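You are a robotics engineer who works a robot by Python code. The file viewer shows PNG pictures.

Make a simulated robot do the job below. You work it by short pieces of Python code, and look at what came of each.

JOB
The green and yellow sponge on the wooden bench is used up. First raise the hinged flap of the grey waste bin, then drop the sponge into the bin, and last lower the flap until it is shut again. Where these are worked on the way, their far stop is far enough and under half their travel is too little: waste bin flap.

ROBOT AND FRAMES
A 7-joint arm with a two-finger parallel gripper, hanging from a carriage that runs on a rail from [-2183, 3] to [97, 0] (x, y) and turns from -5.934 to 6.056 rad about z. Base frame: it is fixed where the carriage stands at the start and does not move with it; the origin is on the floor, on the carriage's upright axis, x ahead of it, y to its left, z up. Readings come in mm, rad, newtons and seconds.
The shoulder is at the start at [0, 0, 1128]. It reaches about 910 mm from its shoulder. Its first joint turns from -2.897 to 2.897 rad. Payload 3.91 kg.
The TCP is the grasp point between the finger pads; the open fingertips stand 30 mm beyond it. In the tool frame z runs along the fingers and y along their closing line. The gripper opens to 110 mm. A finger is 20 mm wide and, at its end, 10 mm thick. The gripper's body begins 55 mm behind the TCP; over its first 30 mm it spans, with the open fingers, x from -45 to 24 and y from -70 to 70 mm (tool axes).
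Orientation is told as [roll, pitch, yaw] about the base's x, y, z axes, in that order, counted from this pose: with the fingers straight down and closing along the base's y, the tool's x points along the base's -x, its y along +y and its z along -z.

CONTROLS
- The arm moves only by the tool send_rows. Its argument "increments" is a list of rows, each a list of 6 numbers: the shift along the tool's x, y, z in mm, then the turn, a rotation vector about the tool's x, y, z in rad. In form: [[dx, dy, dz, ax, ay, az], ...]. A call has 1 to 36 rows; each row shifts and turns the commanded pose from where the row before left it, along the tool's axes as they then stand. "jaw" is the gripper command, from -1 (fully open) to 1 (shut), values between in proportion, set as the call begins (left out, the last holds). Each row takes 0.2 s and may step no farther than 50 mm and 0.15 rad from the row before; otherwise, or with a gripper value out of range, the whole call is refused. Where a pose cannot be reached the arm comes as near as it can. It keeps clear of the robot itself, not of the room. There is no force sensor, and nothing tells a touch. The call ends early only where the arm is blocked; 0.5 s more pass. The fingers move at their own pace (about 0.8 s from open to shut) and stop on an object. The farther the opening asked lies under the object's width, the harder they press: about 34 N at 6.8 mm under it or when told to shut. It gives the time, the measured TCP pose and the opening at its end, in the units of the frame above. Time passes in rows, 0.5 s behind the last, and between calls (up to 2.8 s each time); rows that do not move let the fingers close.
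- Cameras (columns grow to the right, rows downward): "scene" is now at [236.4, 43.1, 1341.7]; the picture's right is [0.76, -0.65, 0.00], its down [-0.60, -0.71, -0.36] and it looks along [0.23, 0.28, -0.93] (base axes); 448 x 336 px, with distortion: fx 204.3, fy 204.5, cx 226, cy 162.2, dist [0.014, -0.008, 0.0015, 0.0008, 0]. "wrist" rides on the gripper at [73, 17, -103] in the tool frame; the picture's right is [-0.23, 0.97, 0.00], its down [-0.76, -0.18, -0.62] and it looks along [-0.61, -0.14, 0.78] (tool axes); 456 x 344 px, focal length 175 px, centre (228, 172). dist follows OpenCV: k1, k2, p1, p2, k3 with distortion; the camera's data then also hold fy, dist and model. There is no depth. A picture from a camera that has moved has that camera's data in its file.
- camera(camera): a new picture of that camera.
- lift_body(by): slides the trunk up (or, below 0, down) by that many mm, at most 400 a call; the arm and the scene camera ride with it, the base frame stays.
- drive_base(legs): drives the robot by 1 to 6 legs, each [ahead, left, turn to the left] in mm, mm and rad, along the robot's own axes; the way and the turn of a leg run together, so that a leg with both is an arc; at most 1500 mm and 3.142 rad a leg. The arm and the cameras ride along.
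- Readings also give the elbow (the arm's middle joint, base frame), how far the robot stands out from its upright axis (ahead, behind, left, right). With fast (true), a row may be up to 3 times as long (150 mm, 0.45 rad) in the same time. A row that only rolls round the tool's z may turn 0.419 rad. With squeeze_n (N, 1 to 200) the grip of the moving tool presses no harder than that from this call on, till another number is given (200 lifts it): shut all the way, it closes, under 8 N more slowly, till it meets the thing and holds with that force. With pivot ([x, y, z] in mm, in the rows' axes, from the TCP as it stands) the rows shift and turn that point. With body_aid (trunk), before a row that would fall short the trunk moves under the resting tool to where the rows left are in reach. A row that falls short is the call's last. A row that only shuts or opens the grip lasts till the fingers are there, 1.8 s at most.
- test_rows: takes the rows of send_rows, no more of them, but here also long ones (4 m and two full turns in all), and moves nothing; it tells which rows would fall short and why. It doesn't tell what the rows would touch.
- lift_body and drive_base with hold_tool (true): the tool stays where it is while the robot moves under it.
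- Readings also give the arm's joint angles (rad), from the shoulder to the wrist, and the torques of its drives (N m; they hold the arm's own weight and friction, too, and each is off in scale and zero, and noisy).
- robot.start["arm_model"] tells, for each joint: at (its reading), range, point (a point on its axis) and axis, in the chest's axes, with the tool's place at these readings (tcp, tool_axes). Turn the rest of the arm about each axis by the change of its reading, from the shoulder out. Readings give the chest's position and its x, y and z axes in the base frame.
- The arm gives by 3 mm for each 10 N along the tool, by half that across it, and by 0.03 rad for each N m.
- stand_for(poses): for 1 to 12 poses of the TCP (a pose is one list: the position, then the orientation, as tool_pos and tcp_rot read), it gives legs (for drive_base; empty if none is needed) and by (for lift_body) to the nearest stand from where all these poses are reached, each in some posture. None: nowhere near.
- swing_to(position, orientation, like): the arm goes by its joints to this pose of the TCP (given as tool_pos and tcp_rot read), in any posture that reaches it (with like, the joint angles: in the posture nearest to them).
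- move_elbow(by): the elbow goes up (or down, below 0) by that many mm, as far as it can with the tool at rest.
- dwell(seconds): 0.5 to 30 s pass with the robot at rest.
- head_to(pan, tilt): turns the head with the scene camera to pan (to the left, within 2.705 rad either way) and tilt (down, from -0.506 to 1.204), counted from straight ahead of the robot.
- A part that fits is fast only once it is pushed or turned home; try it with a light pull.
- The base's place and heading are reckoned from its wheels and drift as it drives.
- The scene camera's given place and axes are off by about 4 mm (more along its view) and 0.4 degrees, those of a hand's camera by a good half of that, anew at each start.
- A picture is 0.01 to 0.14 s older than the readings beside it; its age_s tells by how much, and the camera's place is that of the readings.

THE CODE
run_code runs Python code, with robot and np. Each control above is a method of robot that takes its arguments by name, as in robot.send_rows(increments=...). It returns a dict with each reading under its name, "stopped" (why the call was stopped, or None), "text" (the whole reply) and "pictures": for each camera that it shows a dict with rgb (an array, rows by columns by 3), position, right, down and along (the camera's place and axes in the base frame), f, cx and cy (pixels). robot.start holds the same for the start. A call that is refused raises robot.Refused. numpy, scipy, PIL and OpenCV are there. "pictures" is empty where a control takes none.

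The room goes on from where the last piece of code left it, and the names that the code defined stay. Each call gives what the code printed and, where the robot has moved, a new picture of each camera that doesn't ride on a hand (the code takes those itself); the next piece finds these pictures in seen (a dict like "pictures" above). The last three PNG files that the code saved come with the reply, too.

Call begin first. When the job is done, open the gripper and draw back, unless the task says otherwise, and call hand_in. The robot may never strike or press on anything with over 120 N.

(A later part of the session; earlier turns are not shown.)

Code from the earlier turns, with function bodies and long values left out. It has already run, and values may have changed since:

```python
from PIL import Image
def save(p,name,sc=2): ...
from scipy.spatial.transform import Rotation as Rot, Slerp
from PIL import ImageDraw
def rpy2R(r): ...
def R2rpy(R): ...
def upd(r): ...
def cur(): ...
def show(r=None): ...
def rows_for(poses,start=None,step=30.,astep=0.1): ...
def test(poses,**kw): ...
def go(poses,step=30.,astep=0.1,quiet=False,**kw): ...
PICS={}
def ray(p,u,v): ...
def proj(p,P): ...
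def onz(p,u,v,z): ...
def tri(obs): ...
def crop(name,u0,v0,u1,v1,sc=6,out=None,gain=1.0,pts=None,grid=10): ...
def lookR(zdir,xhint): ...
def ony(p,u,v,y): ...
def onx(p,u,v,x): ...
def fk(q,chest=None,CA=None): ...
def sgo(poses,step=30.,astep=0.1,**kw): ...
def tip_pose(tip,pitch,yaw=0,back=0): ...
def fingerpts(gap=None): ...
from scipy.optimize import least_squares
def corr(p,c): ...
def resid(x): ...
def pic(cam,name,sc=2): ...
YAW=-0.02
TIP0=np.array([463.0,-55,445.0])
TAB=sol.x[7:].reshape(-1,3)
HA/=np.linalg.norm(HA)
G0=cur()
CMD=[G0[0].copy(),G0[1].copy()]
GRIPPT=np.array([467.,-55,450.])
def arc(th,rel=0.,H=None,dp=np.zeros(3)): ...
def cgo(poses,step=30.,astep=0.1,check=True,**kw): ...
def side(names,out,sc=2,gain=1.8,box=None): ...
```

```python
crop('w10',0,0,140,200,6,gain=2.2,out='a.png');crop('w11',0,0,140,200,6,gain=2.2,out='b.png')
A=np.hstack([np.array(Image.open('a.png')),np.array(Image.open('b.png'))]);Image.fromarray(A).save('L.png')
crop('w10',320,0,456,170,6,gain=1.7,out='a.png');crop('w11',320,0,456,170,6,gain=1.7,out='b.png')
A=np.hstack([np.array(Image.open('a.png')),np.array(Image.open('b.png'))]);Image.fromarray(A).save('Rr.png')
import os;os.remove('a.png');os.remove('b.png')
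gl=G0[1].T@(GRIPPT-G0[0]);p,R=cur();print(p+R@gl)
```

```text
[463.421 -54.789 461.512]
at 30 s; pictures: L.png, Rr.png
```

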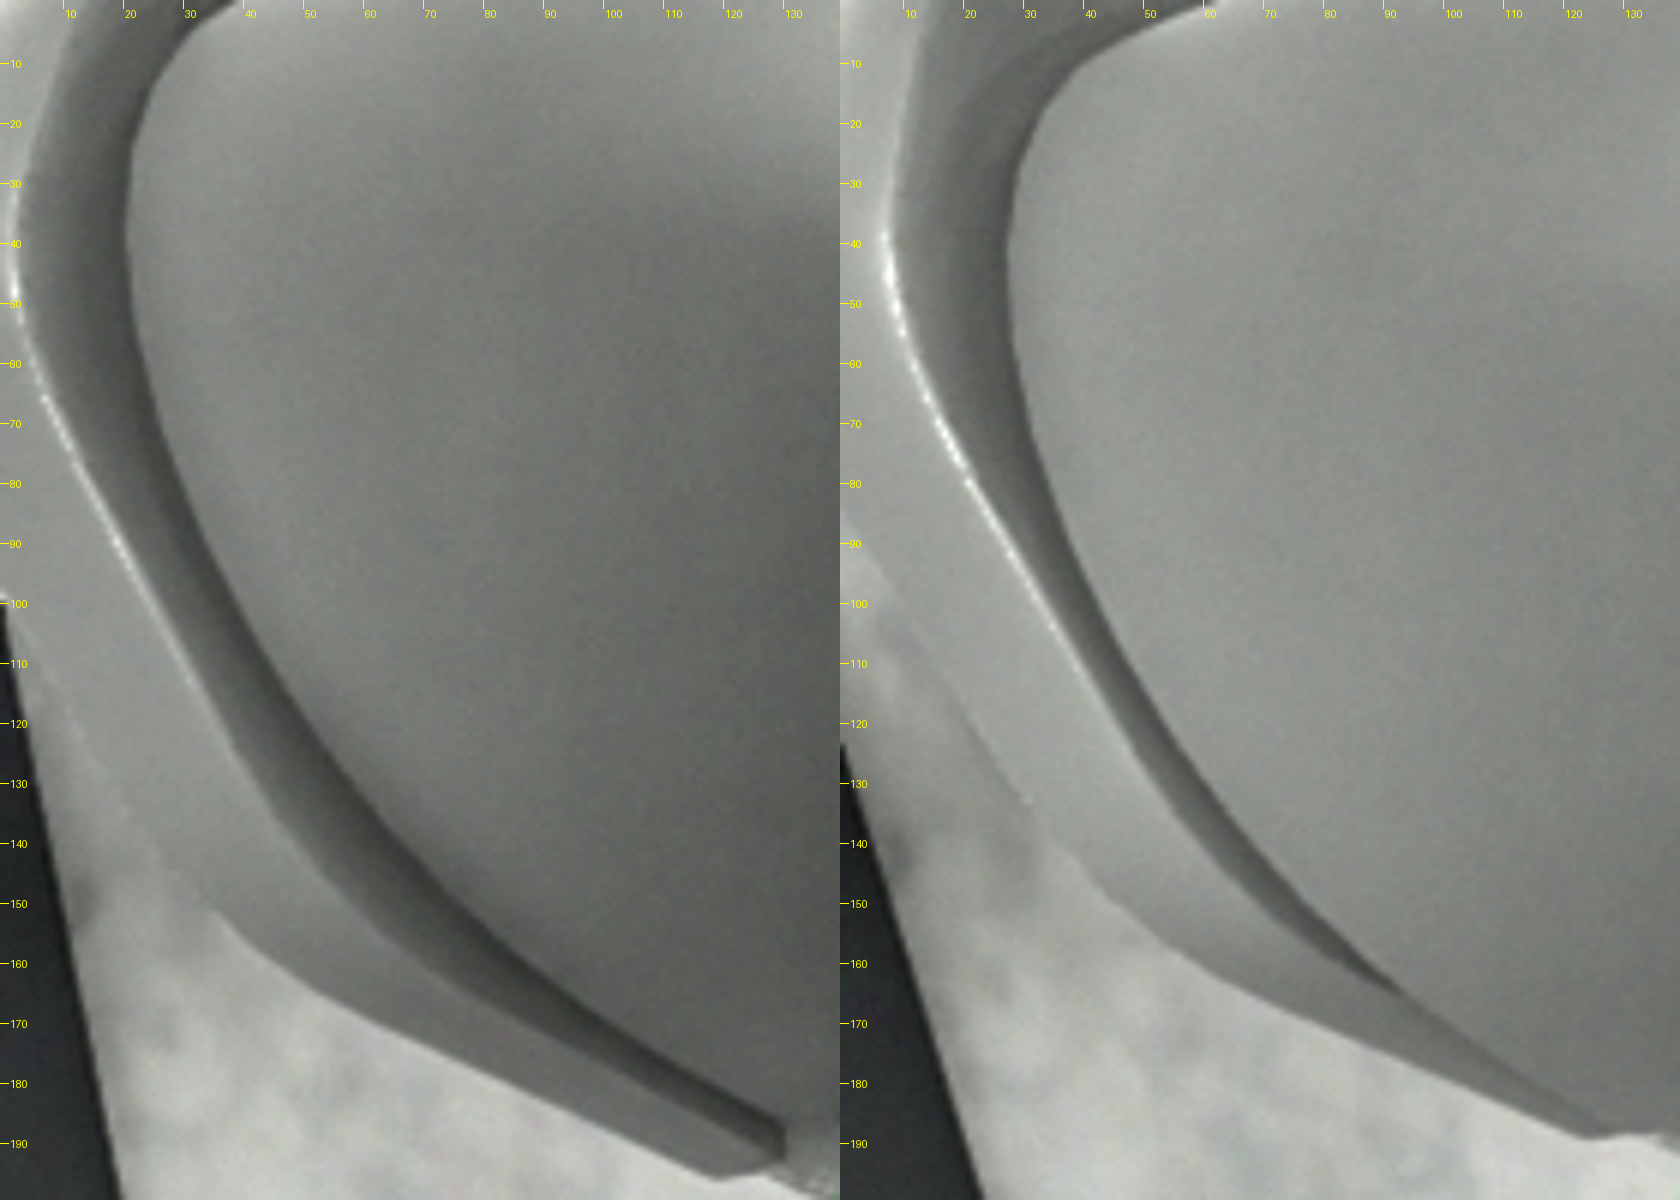

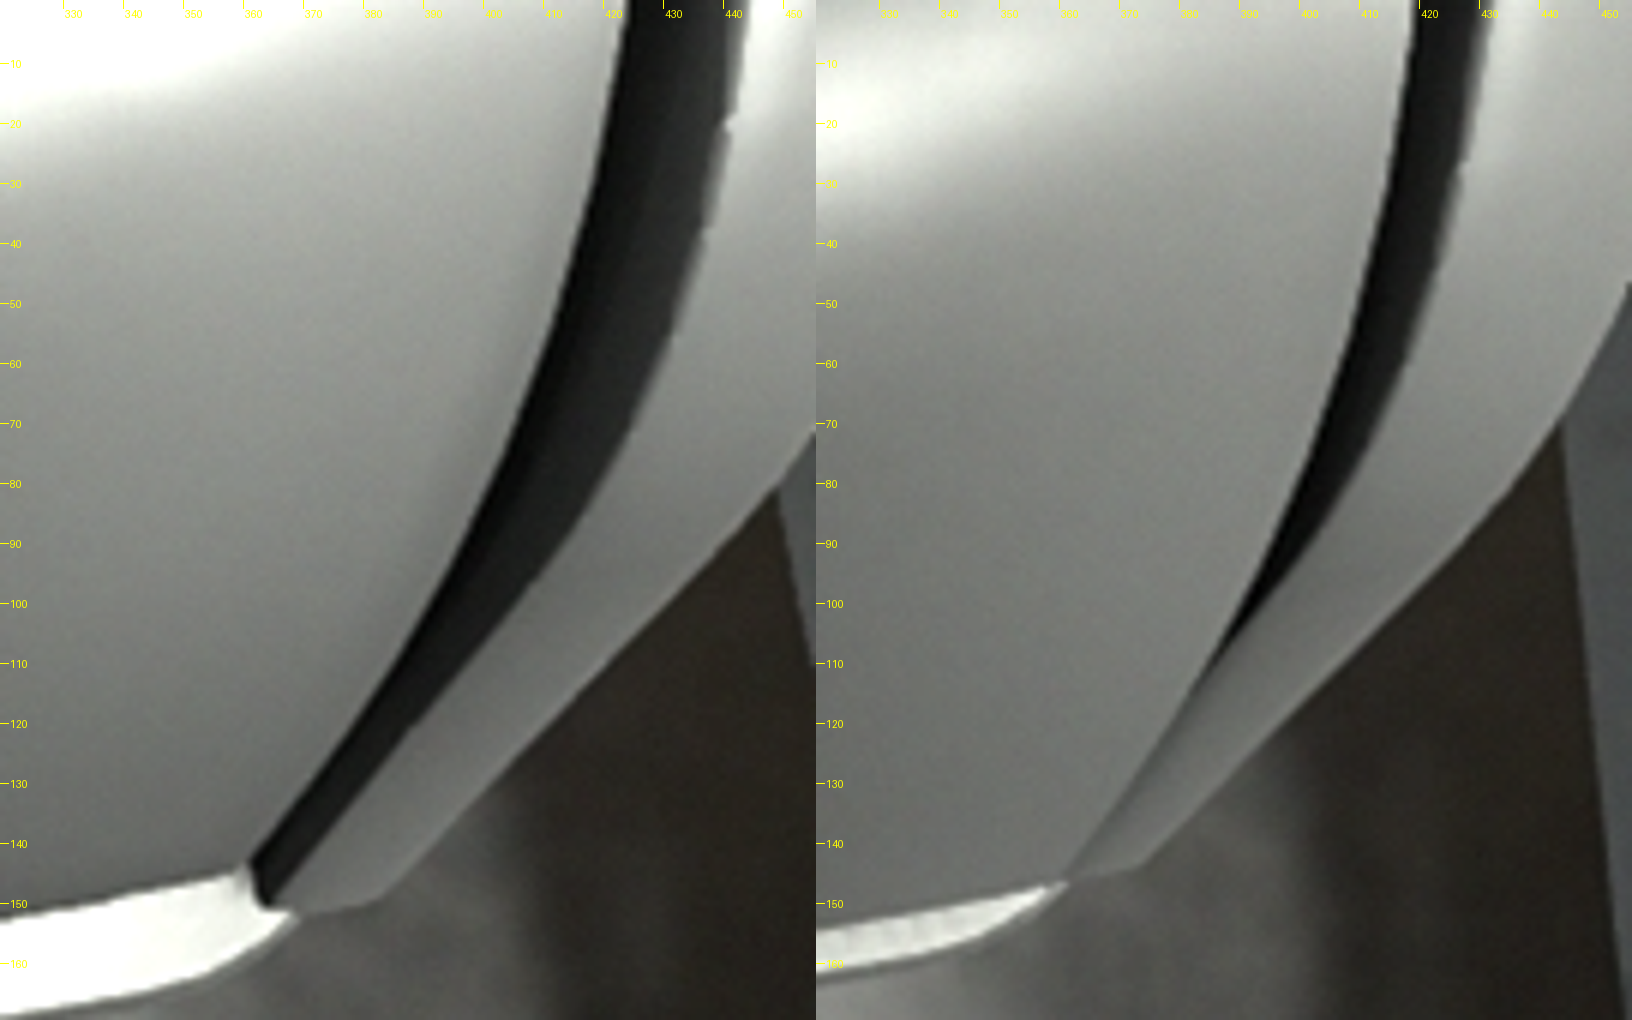

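```python
from scipy.ndimage import map_coordinates,gaussian_filter
from scipy.interpolate import interp1d
def refine(name,pts,sign,w=3,step=4):
    g=gaussian_filter(PICS[name]['rgb'].astype(float).mean(2),0.6);pts=np.array(pts,float)
    s=np.r_[0,np.cumsum(np.linalg.norm(np.diff(pts,axis=0),axis=1))];f=interp1d(s,pts,axis=0,kind='quadratic')
    out=[]
    for t in np.arange(1,s[-1]-1,step):
        c=f(t);d=f(t+.5)-f(t-.5);d/=np.linalg.norm(d);n=np.array([d[1],-d[0]])
        k=np.arange(-w,w+.01,.1);val=np.mean([map_coordinates(g,(c+a*d+k[:,None]*n)[:,::-1].T,order=3,mode='nearest') for a in (-1.5,0,1.5)],0)
        out.append(c+k[np.argmax(sign*np.gradient(val))]*n)
    return np.array(out)
EX=np.array([1,-0.02,0]);EX/=np.linalg.norm(EX)
def onplane(n,uv,yy):
    o,d=ray(PICS[n],*uv);c=np.array([465,-55,0]);t=(yy-(o-c)@HA)/(d@HA);P=o+t*d
    return np.array([465+(P-c)@EX,P[2]])
E={}
E['w10L']=refine('w10',[(30,5.5),(24,15),(21,27),(20.3,40),(23,60),(29.5,80),(38,100),(51,120),(66.5,140),(88,160),(116,180)],1)
E['w11L']=refine('w11',[(48,5.5),(38,11),(31,21),(27.3,40),(28,60),(33,80),(41,100),(52.5,120),(67,140),(87,160)],1)
E['w10R']=refine('w10',[(423.5,2),(420.5,20),(415.5,40),(409,60),(401,80),(391,100),(378,120),(363,140)],-1)
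E['w11R']=refine('w11',[(418.5,2),(416.5,20),(413,40),(407.5,60),(400.5,80),(391,100),(379,120)],-1)
E['w10CL']=refine('w10',[(9,10),(4,30),(2,45),(6,65),(19,90),(35,120),(49,143),(65,159),(90,173),(120,189)],-1)
E['w11CL']=refine('w11',[(12,10),(9,30),(8,45),(14,66),(27,89),(46,120),(60,141),(75,155),(88,162)],-1)
E['w10CR']=refine('w10',[(443.5,2),(441,20),(436.5,40),(429,60),(419,80),(404,100),(388,120),(371,142)],1)
E['w11CR']=refine('w11',[(430.5,2),(428,20),(424,40),(417.5,60),(408,80),(394,100)],1)
import matplotlib
```

```text
Traceback (most recent call last):
  File "code25", line 26, in <module>
    import matplotlib
ModuleNotFoundError: No module named 'matplotlib'
at 30 s; pictures: none, as the robot has not moved
```

```python
XZ={k:np.array([onplane(k[:3],uv,(-1 if k[-1]=='L' else 1)*(137 if 'C' in k else 133)) for uv in v]) for k,v in E.items()}
def plotxz(D,out,x0=330,x1=510,z0=380,z1=520,sc=6):
    im=Image.new('RGB',((x1-x0)*sc,(z1-z0)*sc),'white');d=ImageDraw.Draw(im)
    for x in range(x0,x1,10): d.line([((x-x0)*sc,0),((x-x0)*sc,im.height)],fill=(225,225,225));d.text(((x-x0)*sc,0),str(x),fill=0)
    for z in range(z0,z1,10): d.line([(0,(z1-z)*sc),(im.width,(z1-z)*sc)],fill=(225,225,225));d.text((0,(z1-z)*sc),str(z),fill=0)
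    for k,(P,c) in D.items():
        for x,z in P: X,Z=(x-x0)*sc,(z1-z)*sc;d.ellipse([X-2,Z-2,X+2,Z+2],fill=c)
    im.save(out)
col={'w10L':'blue','w10R':'cyan','w11L':'red','w11R':'orange','w10CL':'black','w10CR':'gray','w11CL':'green','w11CR':'lime'}
plotxz({k:(XZ[k],col[k]) for k in XZ},'xz.png')
```

```text
at 30 s; pictures: xz.png
```

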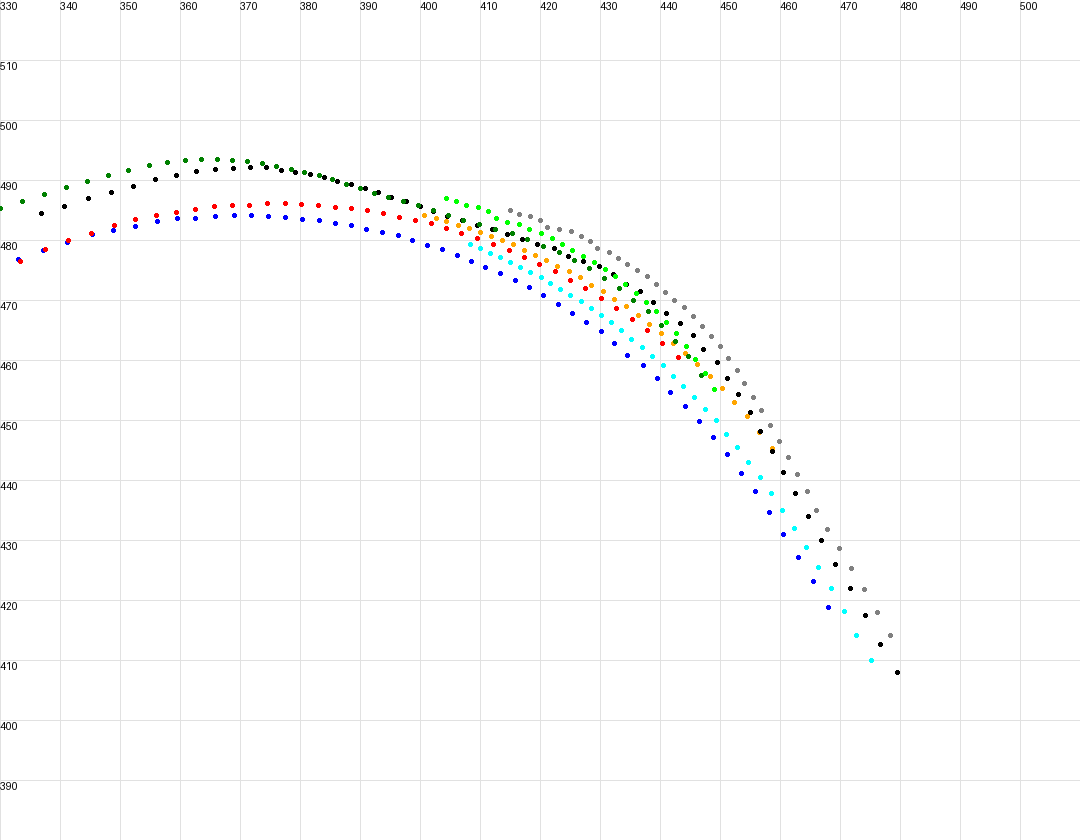

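```python
from scipy.spatial import cKDTree
def dense(P):
    s=np.r_[0,np.cumsum(np.linalg.norm(np.diff(P,axis=0),axis=1))];t=np.arange(0,s[-1],0.1)
    from scipy.interpolate import UnivariateSpline as U
    Q=np.stack([U(s,P[:,i],s=len(s)*0.01)(t) for i in (0,1)],1);T=np.gradient(Q,axis=0);T/=np.linalg.norm(T,axis=1)[:,None]
    return Q,np.stack([-T[:,1],T[:,0]],1),cKDTree(Q)
def r2(a): return np.array([[np.cos(a),-np.sin(a)],[np.sin(a),np.cos(a)]])
C0=np.array([372,470.])
def inv(x,P): return (P-C0-x[:2])@r2(x[2])+C0
def fwd(x,P): return (P-C0)@r2(x[2]).T+C0+x[:2]
def fit2(pairs,extra=None):
    DS=[(dense(XZ[a]),XZ[b][2:-1]) for a,b in pairs]
    def f(x):
        res=[]
        for (Q,N,T),P in DS:
            B=inv(x,P);i=T.query(B)[1];res+=list(((B-Q[i])*N[i]).sum(1)*((i>0)&(i<len(Q)-1)))
        if extra: res+=list(extra(x))
        return np.array(res)
    s=least_squares(f,np.array([0,0,0.02]),diff_step=1e-3,x_scale=[1,1,.01]);return s.x,np.std(s.fun)
xb,e=fit2([('w10CL','w11CL'),('w10CR','w11CR')]);print('bin',xb,e)
g1=(p+R@gl)[[0,2]]
xl,e=fit2([('w10L','w11L'),('w10R','w11R')],lambda x:2*(fwd(x,GRIPPT[[0,2]])-g1));print('lid',xl,e)
piv=least_squares(lambda P:fwd(xl,P)-fwd(xb,P),C0).x;print('pivot',piv,'angle',xl[2]-xb[2],'pivot now',fwd(xb,piv))
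```

```text
bin [-6.141  1.408  0.001] 0.6240436271607752
lid [-4.915  1.442  0.107] 0.5087191553760727
pivot [372.305 481.569] angle 0.10599119438223391 pivot now [366.15  482.977]
at 30 s; pictures: none, as the robot has not moved
```

```python
cgo([(CMD[0]+np.array([2.5,0,-1.0]),CMD[1]),(CMD[0]+np.array([5.5,0,-2.0]),CMD[1])])
pic('wrist','w12')
r=upd(robot.send_rows(increments=[[0,0,0,0,0,0]]*4,jaw=-0.65));show()
r=upd(robot.dwell(seconds=1.5))
pic('wrist','w13')
side(['w9','w12','w13'],'cmp.png',2,1.9,(0,0,456,205))
```

```text
{'stopped': None, 't': 30.6, 'tool_pos': [481.9, -54.6, 479.6], 'tcp_rot': [0.004, 0.586, -0.015], 'finger_gap': 75.0, 'joint angles': [-0.398, 1.019, 2.061, 0.89, -1.733, -1.363, -0.525], 'joint torques': [-0.63, 17.91, -4.63, 0.43, -0.38, -1.3, 0.05], 'elbow': [373.8, 81.5, 876.7], 'trunk travel left (down, up)': [-4.0, 576.0], 'robot x, y, heading': [90.0, -1.0, 0.001]}
err [ 0.617  0.888 -3.166] [ 0.002 -0.002 -0.   ]
{'stopped': None, 't': 31.8, 'tool_pos': [481.8, -54.7, 480.6], 'tcp_rot': [0.004, 0.586, -0.015], 'finger_gap': 91.0, 'joint angles': [-0.4, 1.019, 2.061, 0.892, -1.733, -1.363, -0.525], 'joint torques': [-1.0, 18.54, -5.44, 0.31, -0.29, -0.59, 0.05], 'elbow': [371.5, 82.0, 875.6], 'trunk travel left (down, up)': [-4.0, 576.0], 'robot x, y, heading': [90.0, -1.0, 0.001]}
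at 33 s; pictures: scene, w12.png, w13.png, cmp.png
```

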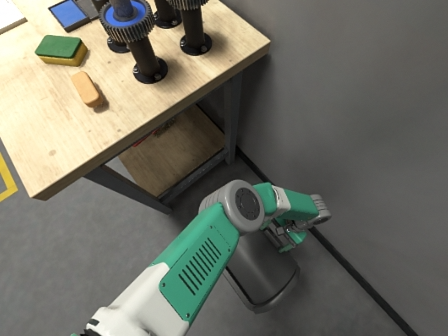

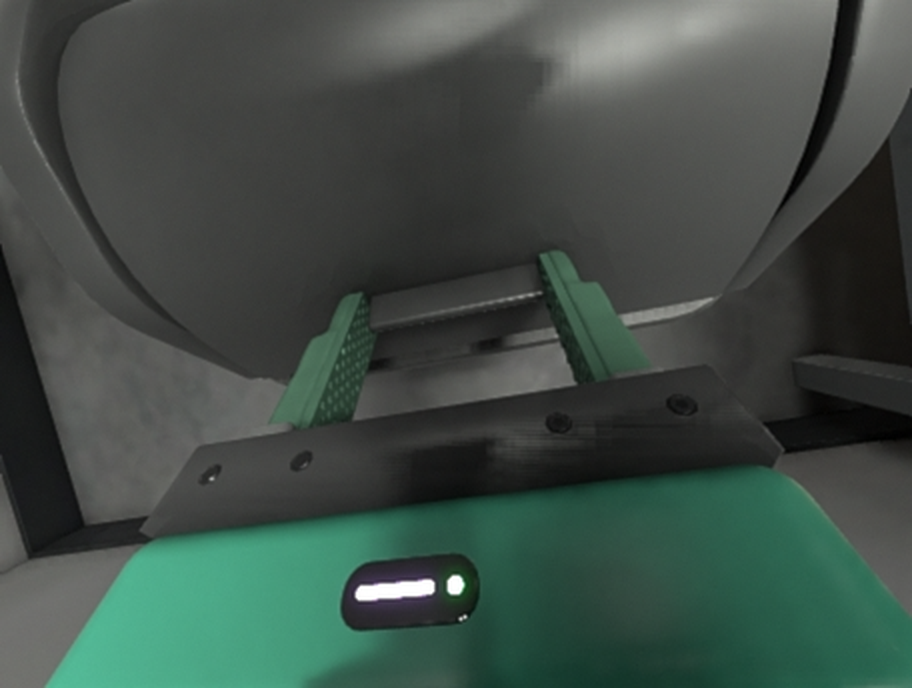

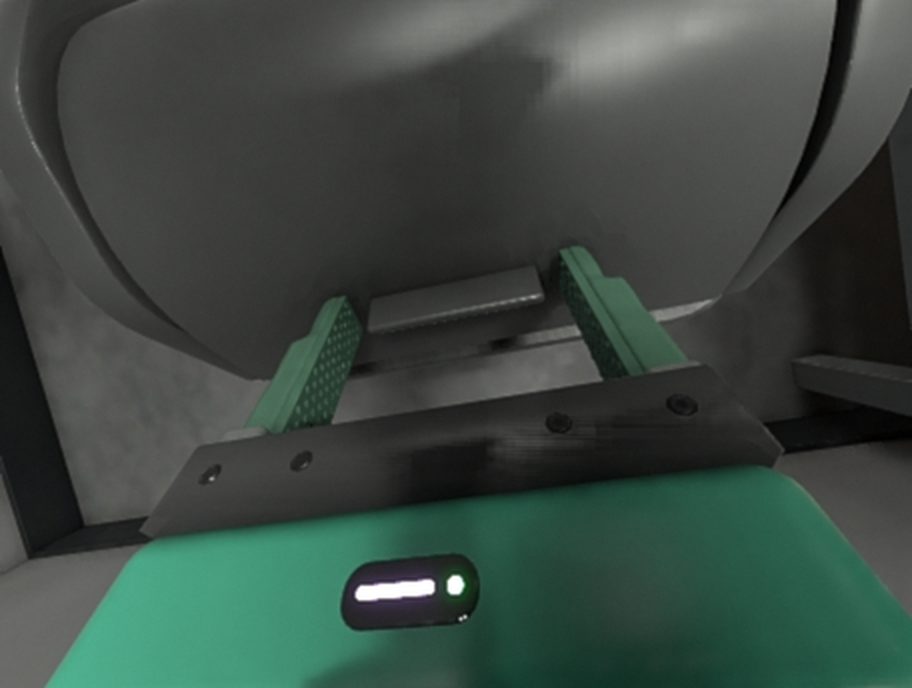

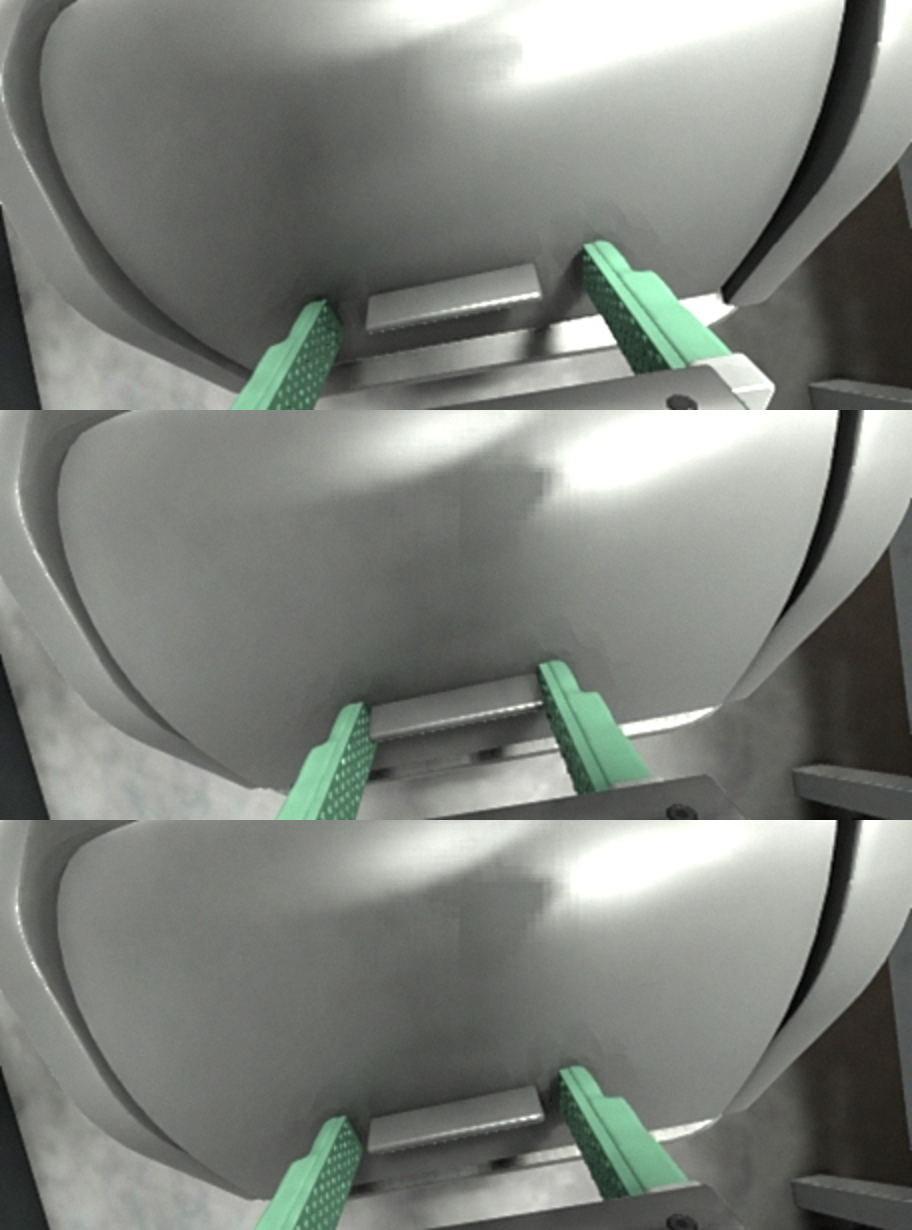

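```python
def to3(P,yy): return np.array([np.array([465,-55,0])+EX*(x-465)+HA*yy+np.array([0,0,z]) for x,z in P])
CHK=np.vstack([to3(XZ['w10CL'],-137),to3(XZ['w10CR'],137)])
def lidpts(a,piv):
    f=lambda P:(P-piv)@r2(a).T+piv
    return np.vstack([to3(f(XZ['w10L']),-133),to3(f(XZ['w10R']),133)])
PIV=np.array([372.,478])
crop('w13',0,0,456,215,3,gain=1.8,pts=np.vstack([CHK,lidpts(0.09,PIV)]),grid=20)
r=upd(robot.send_rows(increments=[[0,0,0,0,0,0]]*5,jaw=1,squeeze_n=18));show()
H=to3([PIV],0)[0];G0=cur();CMD=[G0[0].copy(),G0[1].copy()];GRIPPT=G0[0]+G0[1]@gl;print(H,GRIPPT)
cgo([arc(t) for t in np.linspace(0.0375,0.3,8)])
pic('wrist','w14')
crop('w14',0,0,456,215,3,gain=1.8,pts=np.vstack([CHK,lidpts(0.39,PIV)]),grid=20)
```

```text
{'stopped': None, 't': 35.3, 'tool_pos': [481.9, -55.1, 480.5], 'tcp_rot': [0.003, 0.586, -0.015], 'finger_gap': 75.1, 'joint angles': [-0.398, 1.019, 2.061, 0.89, -1.733, -1.363, -0.525], 'joint torques': [-1.3, 17.98, -4.76, 0.26, -0.34, -0.63, 0.01], 'elbow': [373.7, 84.4, 875.5], 'trunk travel left (down, up)': [-4.0, 576.0], 'robot x, y, heading': [90.0, -1.0, 0.001]}
[372.019 -53.14  478.   ] [468.954 -54.512 459.815]
{'stopped': None, 't': 37.3, 'tool_pos': [475.9, -55.3, 514.6], 'tcp_rot': [0.005, 0.278, -0.016], 'finger_gap': 74.7, 'joint angles': [-0.621, 1.173, 2.192, 1.421, -1.452, -1.103, -0.899], 'joint torques': [-0.42, 16.02, -6.49, 1.71, -0.73, -0.79, 0.09], 'elbow': [367.2, 159.9, 927.8], 'trunk travel left (down, up)': [-4.0, 576.0], 'robot x, y, heading': [90.0, -1.0, 0.001]}
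err [-0.354 -0.313  1.734] [ 0.003 -0.008 -0.001]
at 37 s; pictures: scene, w13_c.png, w14.png, w14_c.png
```

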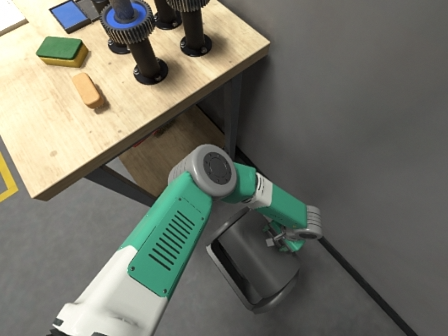

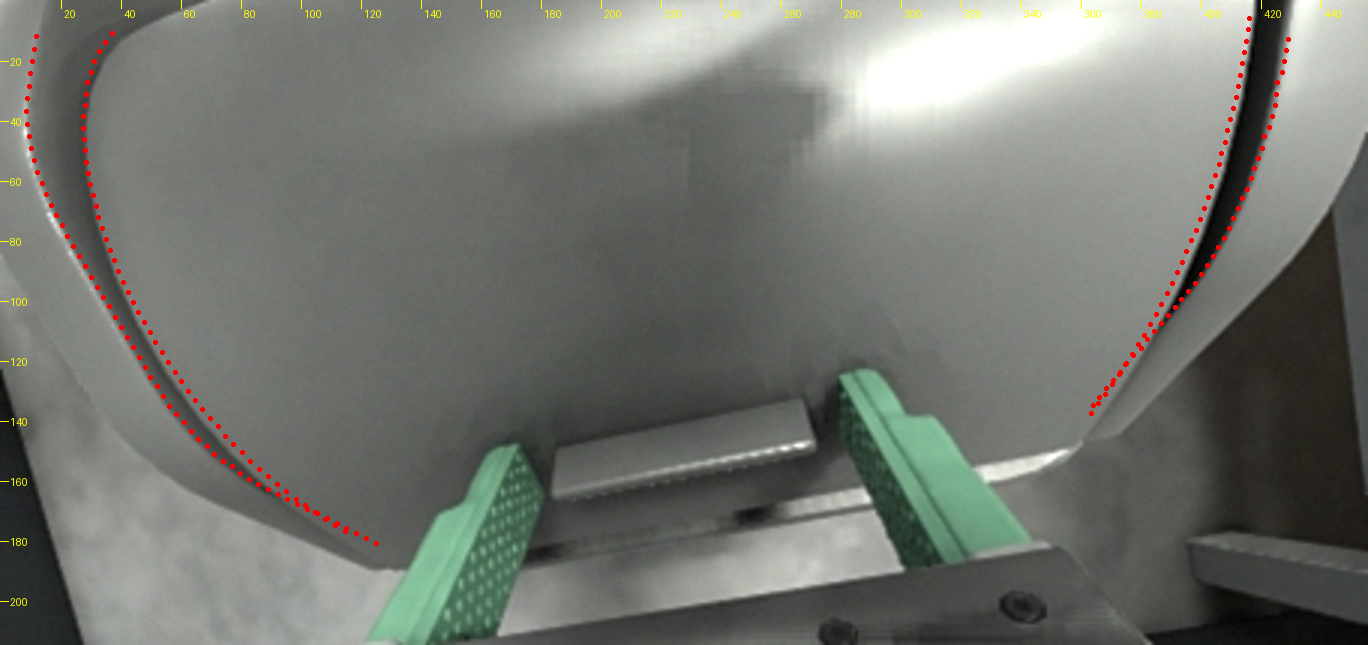

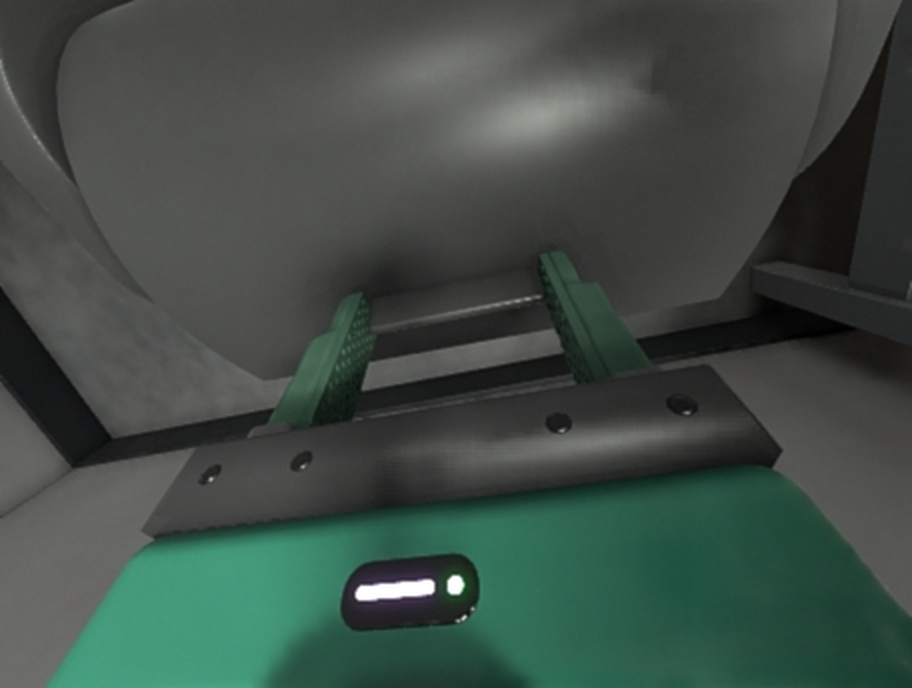

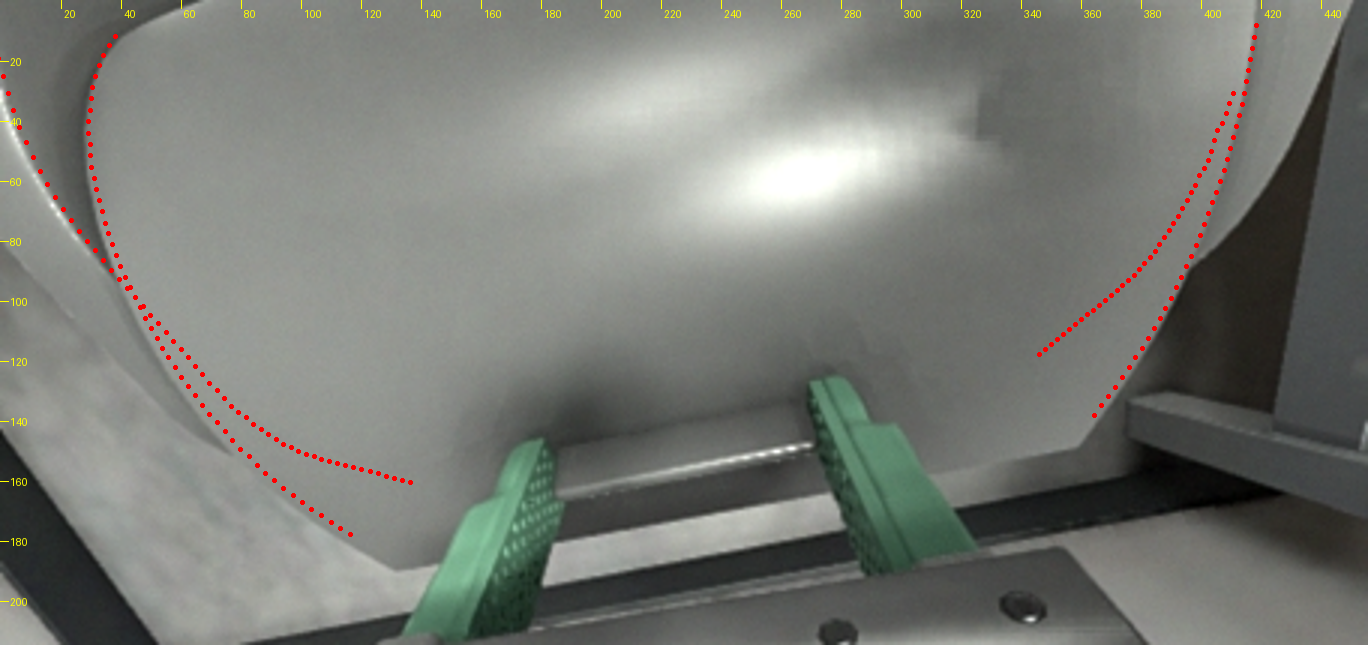

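```python
TH=[0.3]
def step_to(th,name,rel=0):
    n=max(1,int(np.ceil(abs(th-TH[0])/0.04)))
    r=cgo([arc(t) for t in np.linspace(TH[0],th,n+1)[1:]])
    if r is None: return
    TH[0]=th
    p=pic('wrist',name);p,R=cur();a=0.10+Rot.from_matrix(G0[1]@R.T).as_rotvec()[1];print('flap angle if no slip',a)
    crop(name,0,0,456,215,3,gain=1.8,pts=np.vstack([CHK,lidpts(a,PIV)]),grid=20)
    pic('scene','s'+name[1:]);crop('s'+name[1:],180,170,340,330,5,gain=1.8,pts=CHK[::3],grid=20)
    os.remove(name+'.png');os.remove('s'+name[1:]+'.png')
step_to(0.55,'w15')
```

```text
{'stopped': None, 't': 39.1, 'tool_pos': [462.3, -55.5, 539.6], 'tcp_rot': [0.002, 0.031, -0.017], 'finger_gap': 75.1, 'joint angles': [-0.723, 1.272, 2.278, 1.735, -1.11, -0.983, -1.244], 'joint torques': [-1.11, 15.78, -6.36, 2.66, -0.34, -0.66, 0.06], 'elbow': [360.5, 199.7, 953.1], 'trunk travel left (down, up)': [-4.0, 576.0], 'robot x, y, heading': [90.0, -1.0, 0.001]}
err [-2.089 -0.75   2.026] [ 0.002 -0.005 -0.001]
flap angle if no slip 0.6549135353543318
at 39 s; pictures: scene, w15_c.png, s15_c.png
```

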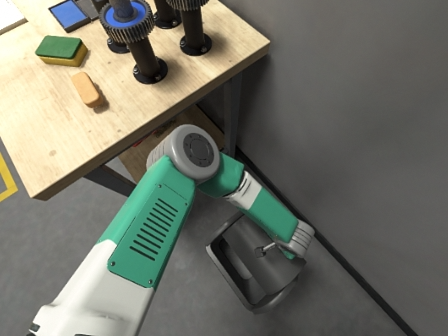

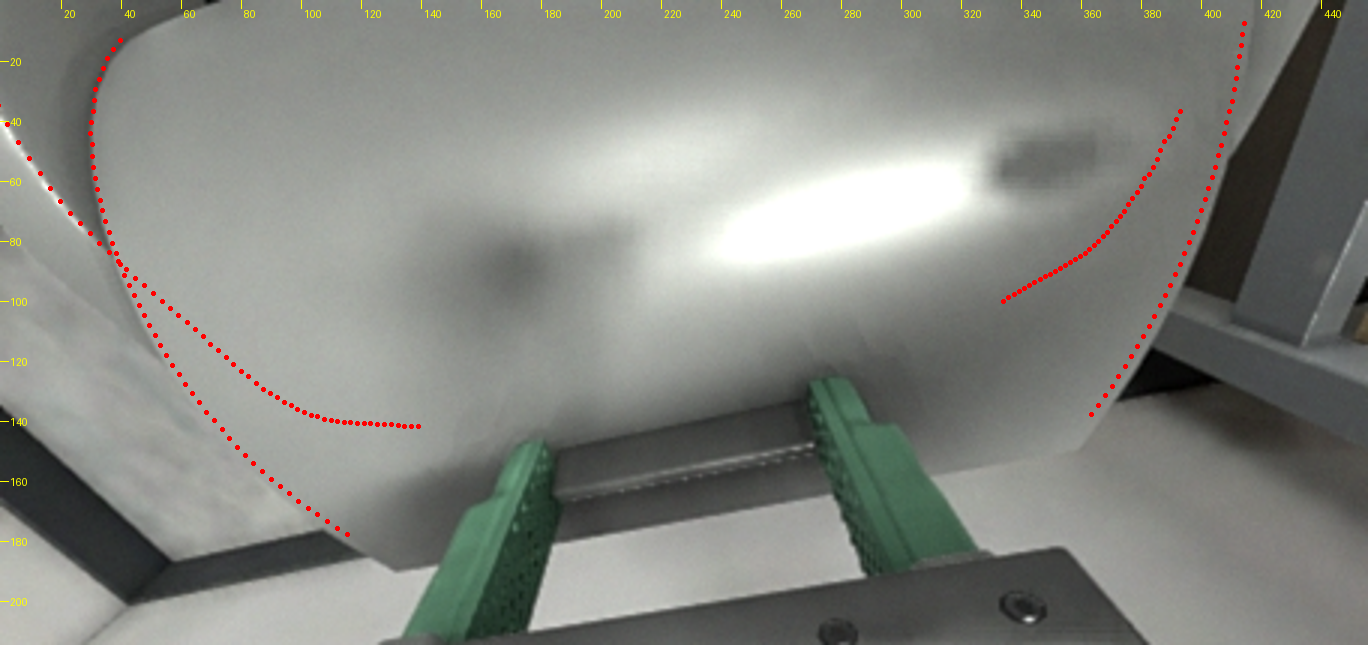

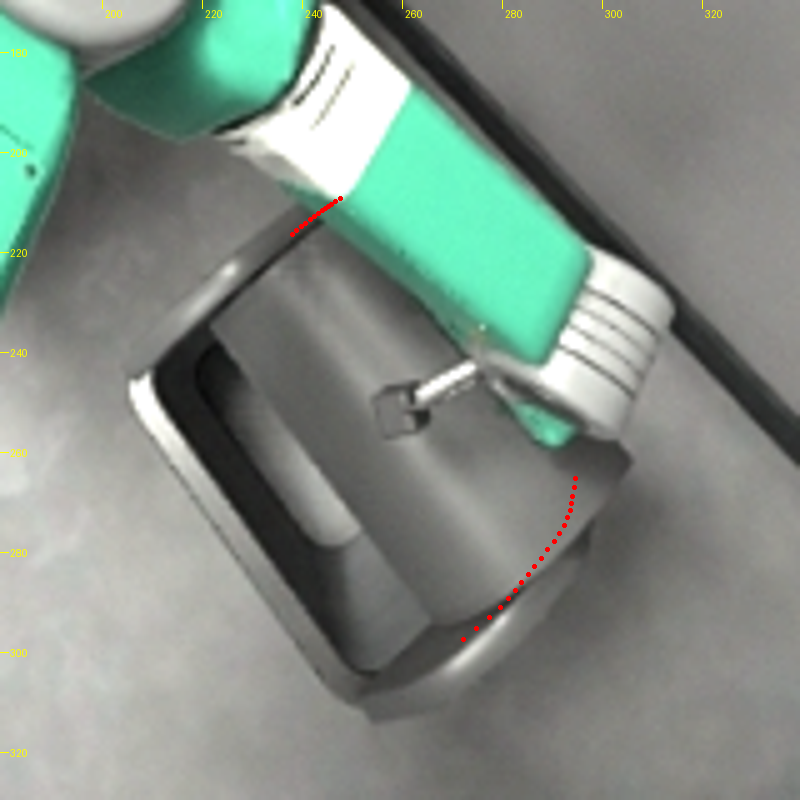

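```python
step_to(0.72,'w16')
```

```text
{'stopped': None, 't': 40.5, 'tool_pos': [452.4, -55.2, 554.3], 'tcp_rot': [0.001, -0.142, -0.012], 'finger_gap': 75.1, 'joint angles': [-0.798, 1.274, 2.313, 1.899, -0.803, -1.007, -1.463], 'joint torques': [-0.52, 12.04, -5.13, 3.88, -0.47, 0.42, 0.06], 'elbow': [342.3, 219.1, 953.1], 'trunk travel left (down, up)': [-4.0, 576.0], 'robot x, y, heading': [90.0, -1.0, 0.001]}
err [-0.581 -0.678  1.955] [ 0.001 -0.008  0.004]
flap angle if no slip 0.827906833500889
at 40 s; pictures: scene, w16_c.png, s16_c.png
```

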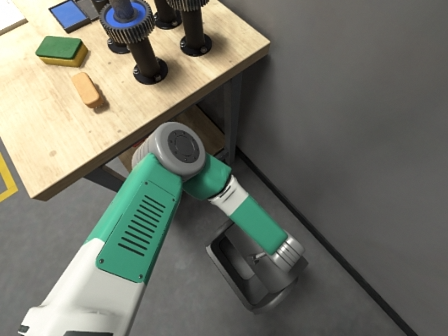

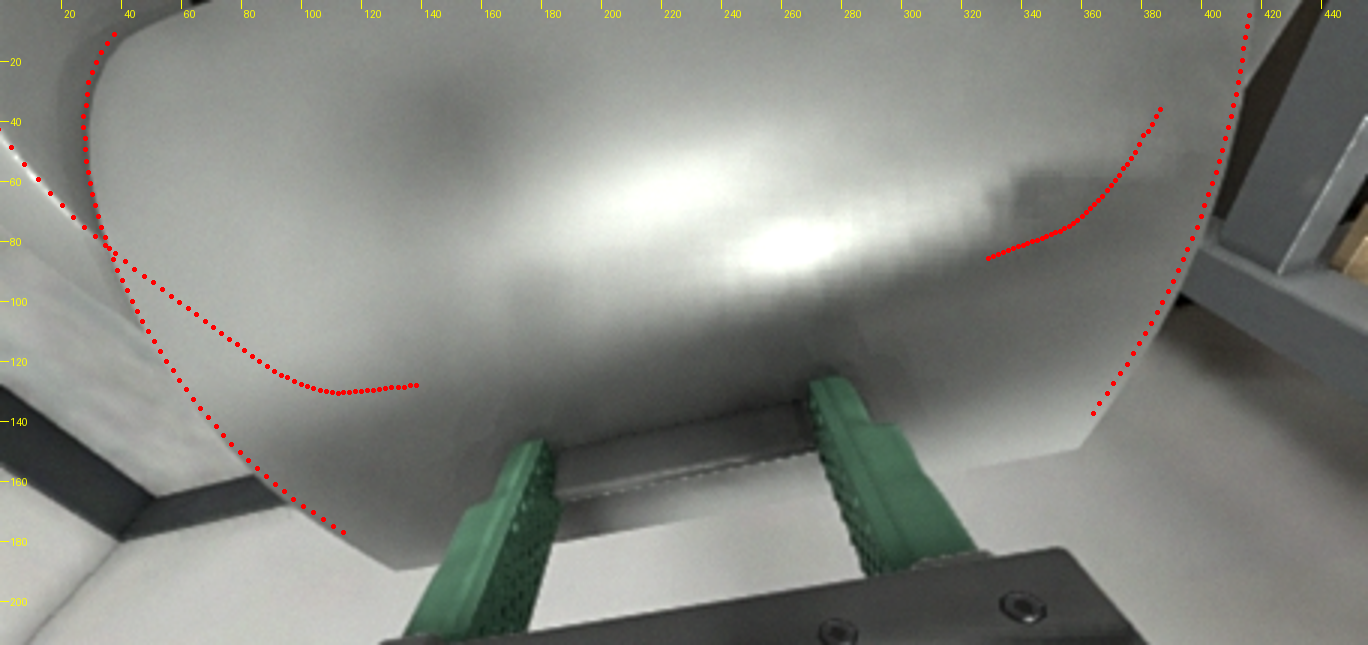

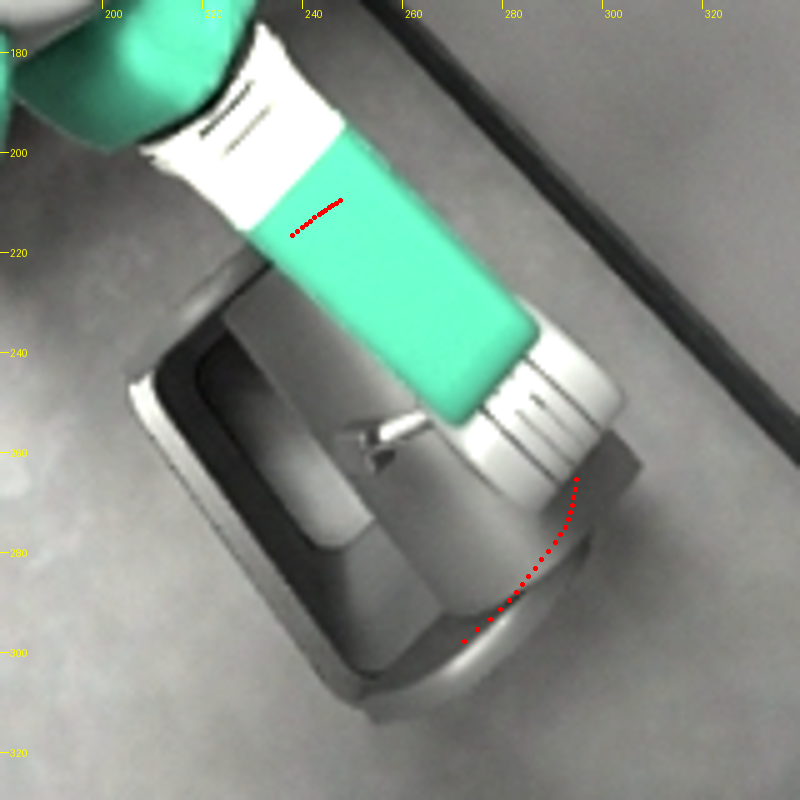

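```python
step_to(0.87,'w17')
```

```text
{'stopped': None, 't': 41.6, 'tool_pos': [439.4, -54.2, 564.5], 'tcp_rot': [-0.001, -0.292, -0.017], 'finger_gap': 75.1, 'joint angles': [-0.864, 1.258, 2.361, 2.023, -0.532, -1.066, -1.618], 'joint torques': [-2.24, 11.73, -3.92, 4.24, -0.23, 0.75, 0.09], 'elbow': [326.6, 233.2, 945.1], 'trunk travel left (down, up)': [-4.0, 576.0], 'robot x, y, heading': [90.0, -1.0, 0.001]}
err [-1.564  0.081  0.889] [-0.    -0.008 -0.001]
flap angle if no slip 0.977821078678876
at 42 s; pictures: scene, w17_c.png, s17_c.png
```

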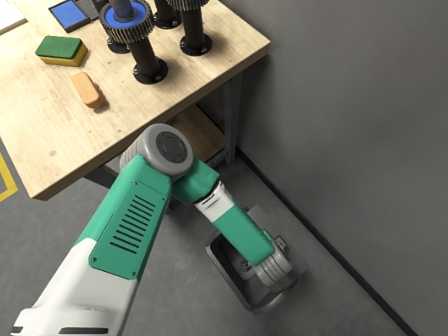

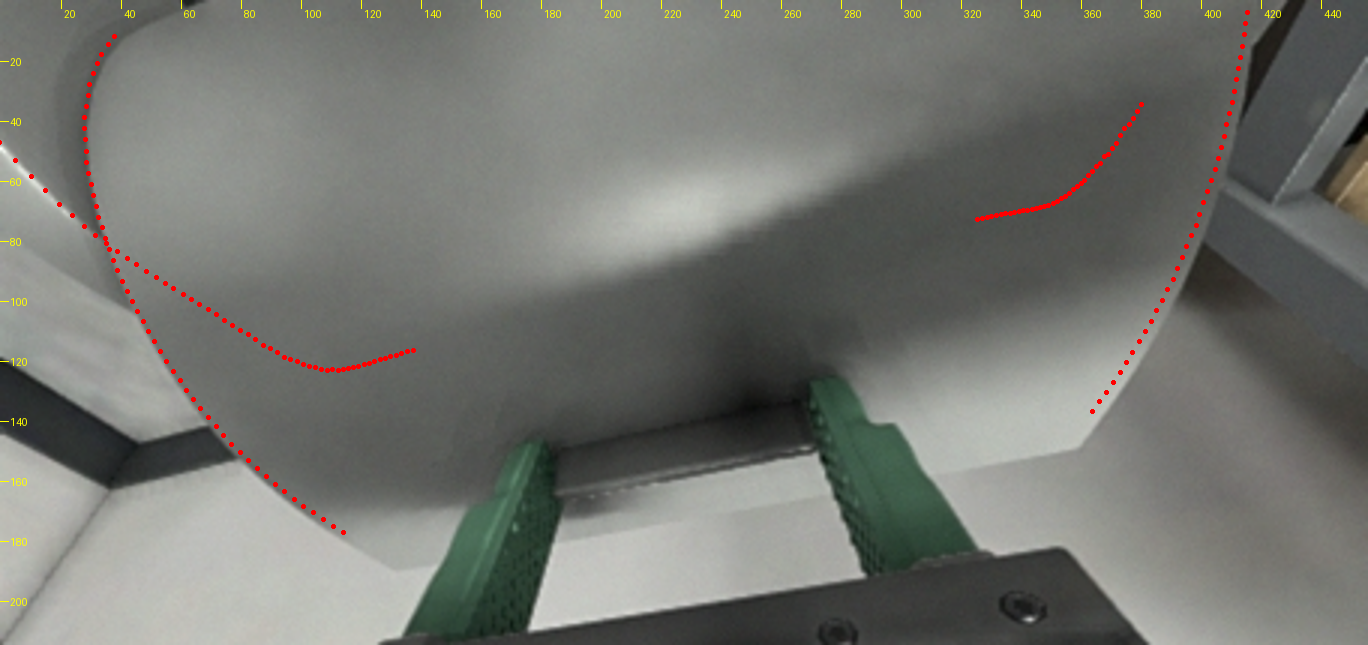

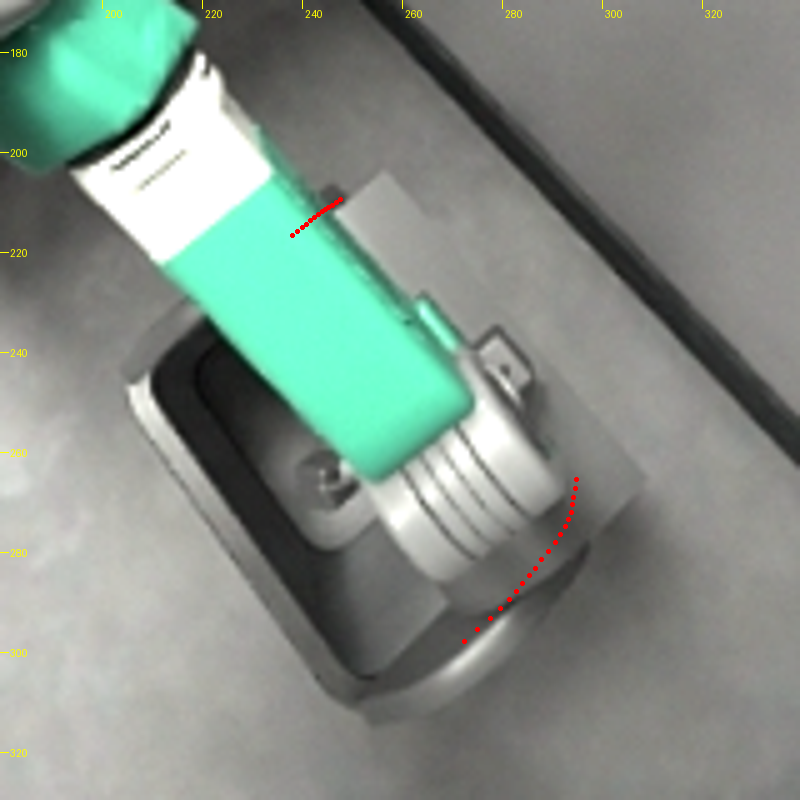

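```python
r=upd(robot.move_elbow(by=50));show()
step_to(0.98,'w18')
```

```text
{'stopped': None, 't': 42.6, 'tool_pos': [437.6, -55.5, 564.2], 'tcp_rot': [-0.002, -0.294, -0.015], 'finger_gap': 74.8, 'joint angles': [-0.696, 1.408, 2.466, 2.03, -0.545, -0.951, -1.852], 'joint torques': [-0.69, 13.01, -3.85, 3.18, -0.07, 0.02, 0.16], 'elbow': [368.3, 203.6, 994.8], 'trunk travel left (down, up)': [-4.0, 576.0], 'robot x, y, heading': [89.9, -1.0, 0.001]}
{'stopped': None, 't': 43.6, 'tool_pos': [430.3, -54.4, 571.6], 'tcp_rot': [-0.001, -0.391, -0.015], 'finger_gap': 75.0, 'joint angles': [-0.784, 1.337, 2.466, 2.087, -0.363, -1.065, -1.871], 'joint torques': [-1.31, 12.97, -6.52, 3.78, 0.44, -0.08, 0.12], 'elbow': [347.6, 222.4, 970.1], 'trunk travel left (down, up)': [-4.0, 576.0], 'robot x, y, heading': [90.0, -1.0, 0.001]}
err [-0.851 -0.315  0.937] [0.001 0.003 0.001]
flap angle if no slip 1.0768265886183193
at 44 s; pictures: scene, w18_c.png, s18_c.png
```

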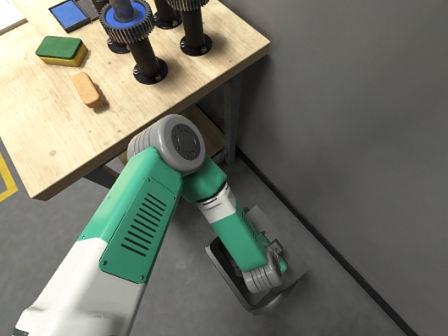

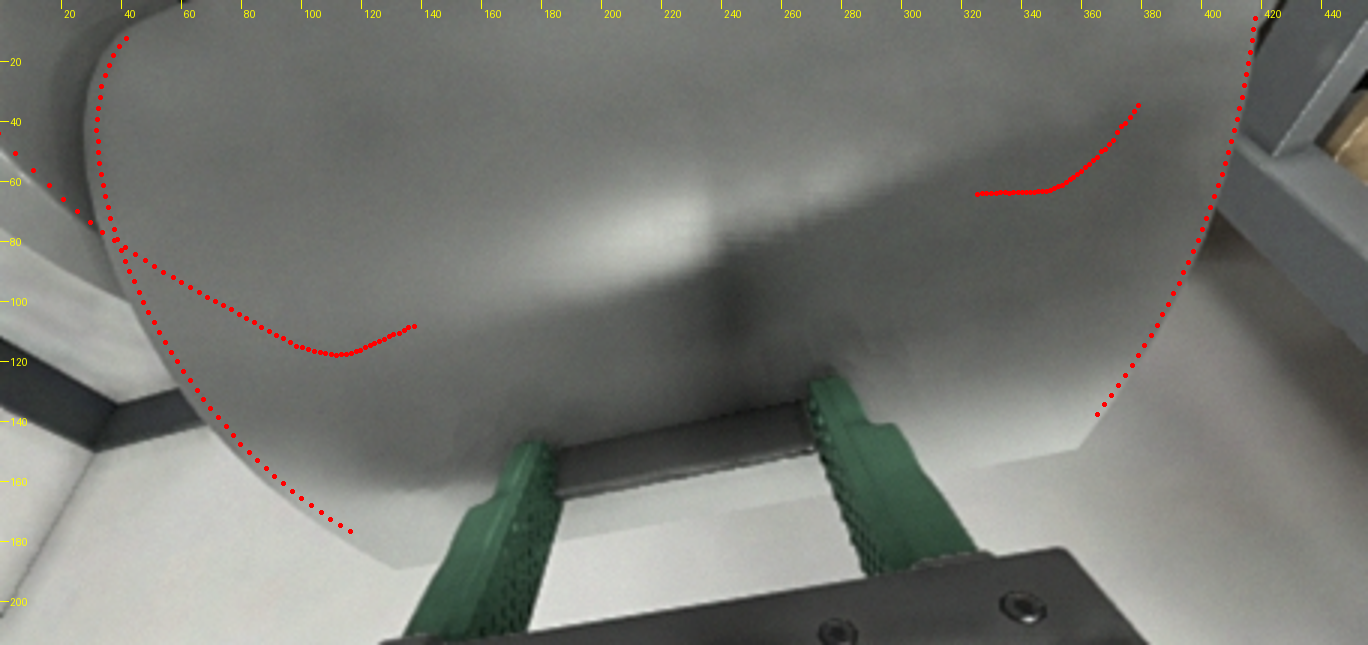

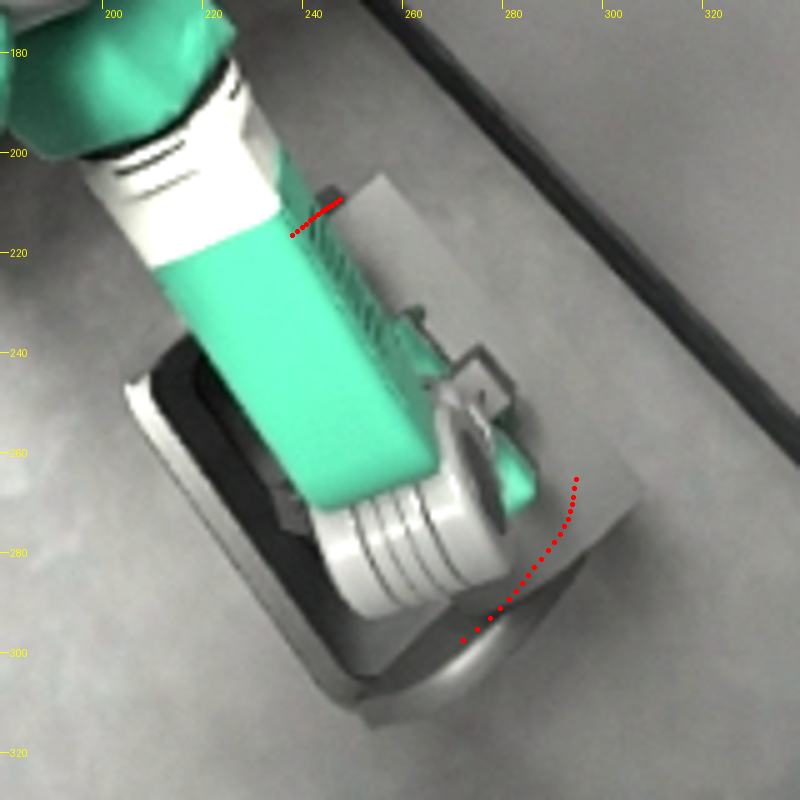

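```python
step_to(1.04,'w19')
side(['w17','w18','w19'],'cmp.png',2,1.9,(0,0,456,205))
```

```text
{'stopped': None, 't': 44.4, 'tool_pos': [421.8, -55.2, 573.0], 'tcp_rot': [0.001, -0.453, -0.017], 'finger_gap': 75.0, 'joint angles': [-0.808, 1.311, 2.489, 2.115, -0.255, -1.119, -1.906], 'joint torques': [-0.8, 15.08, -8.61, 4.27, 1.49, -0.11, -0.09], 'elbow': [339.1, 227.3, 961.2], 'trunk travel left (down, up)': [-4.0, 576.0], 'robot x, y, heading': [89.9, -1.0, 0.001]}
err [-3.69  -1.228 -1.043] [ 0.003  0.001 -0.   ]
flap angle if no slip 1.1388333766782888
at 44 s; pictures: scene, w19_c.png, s19_c.png, cmp.png
```

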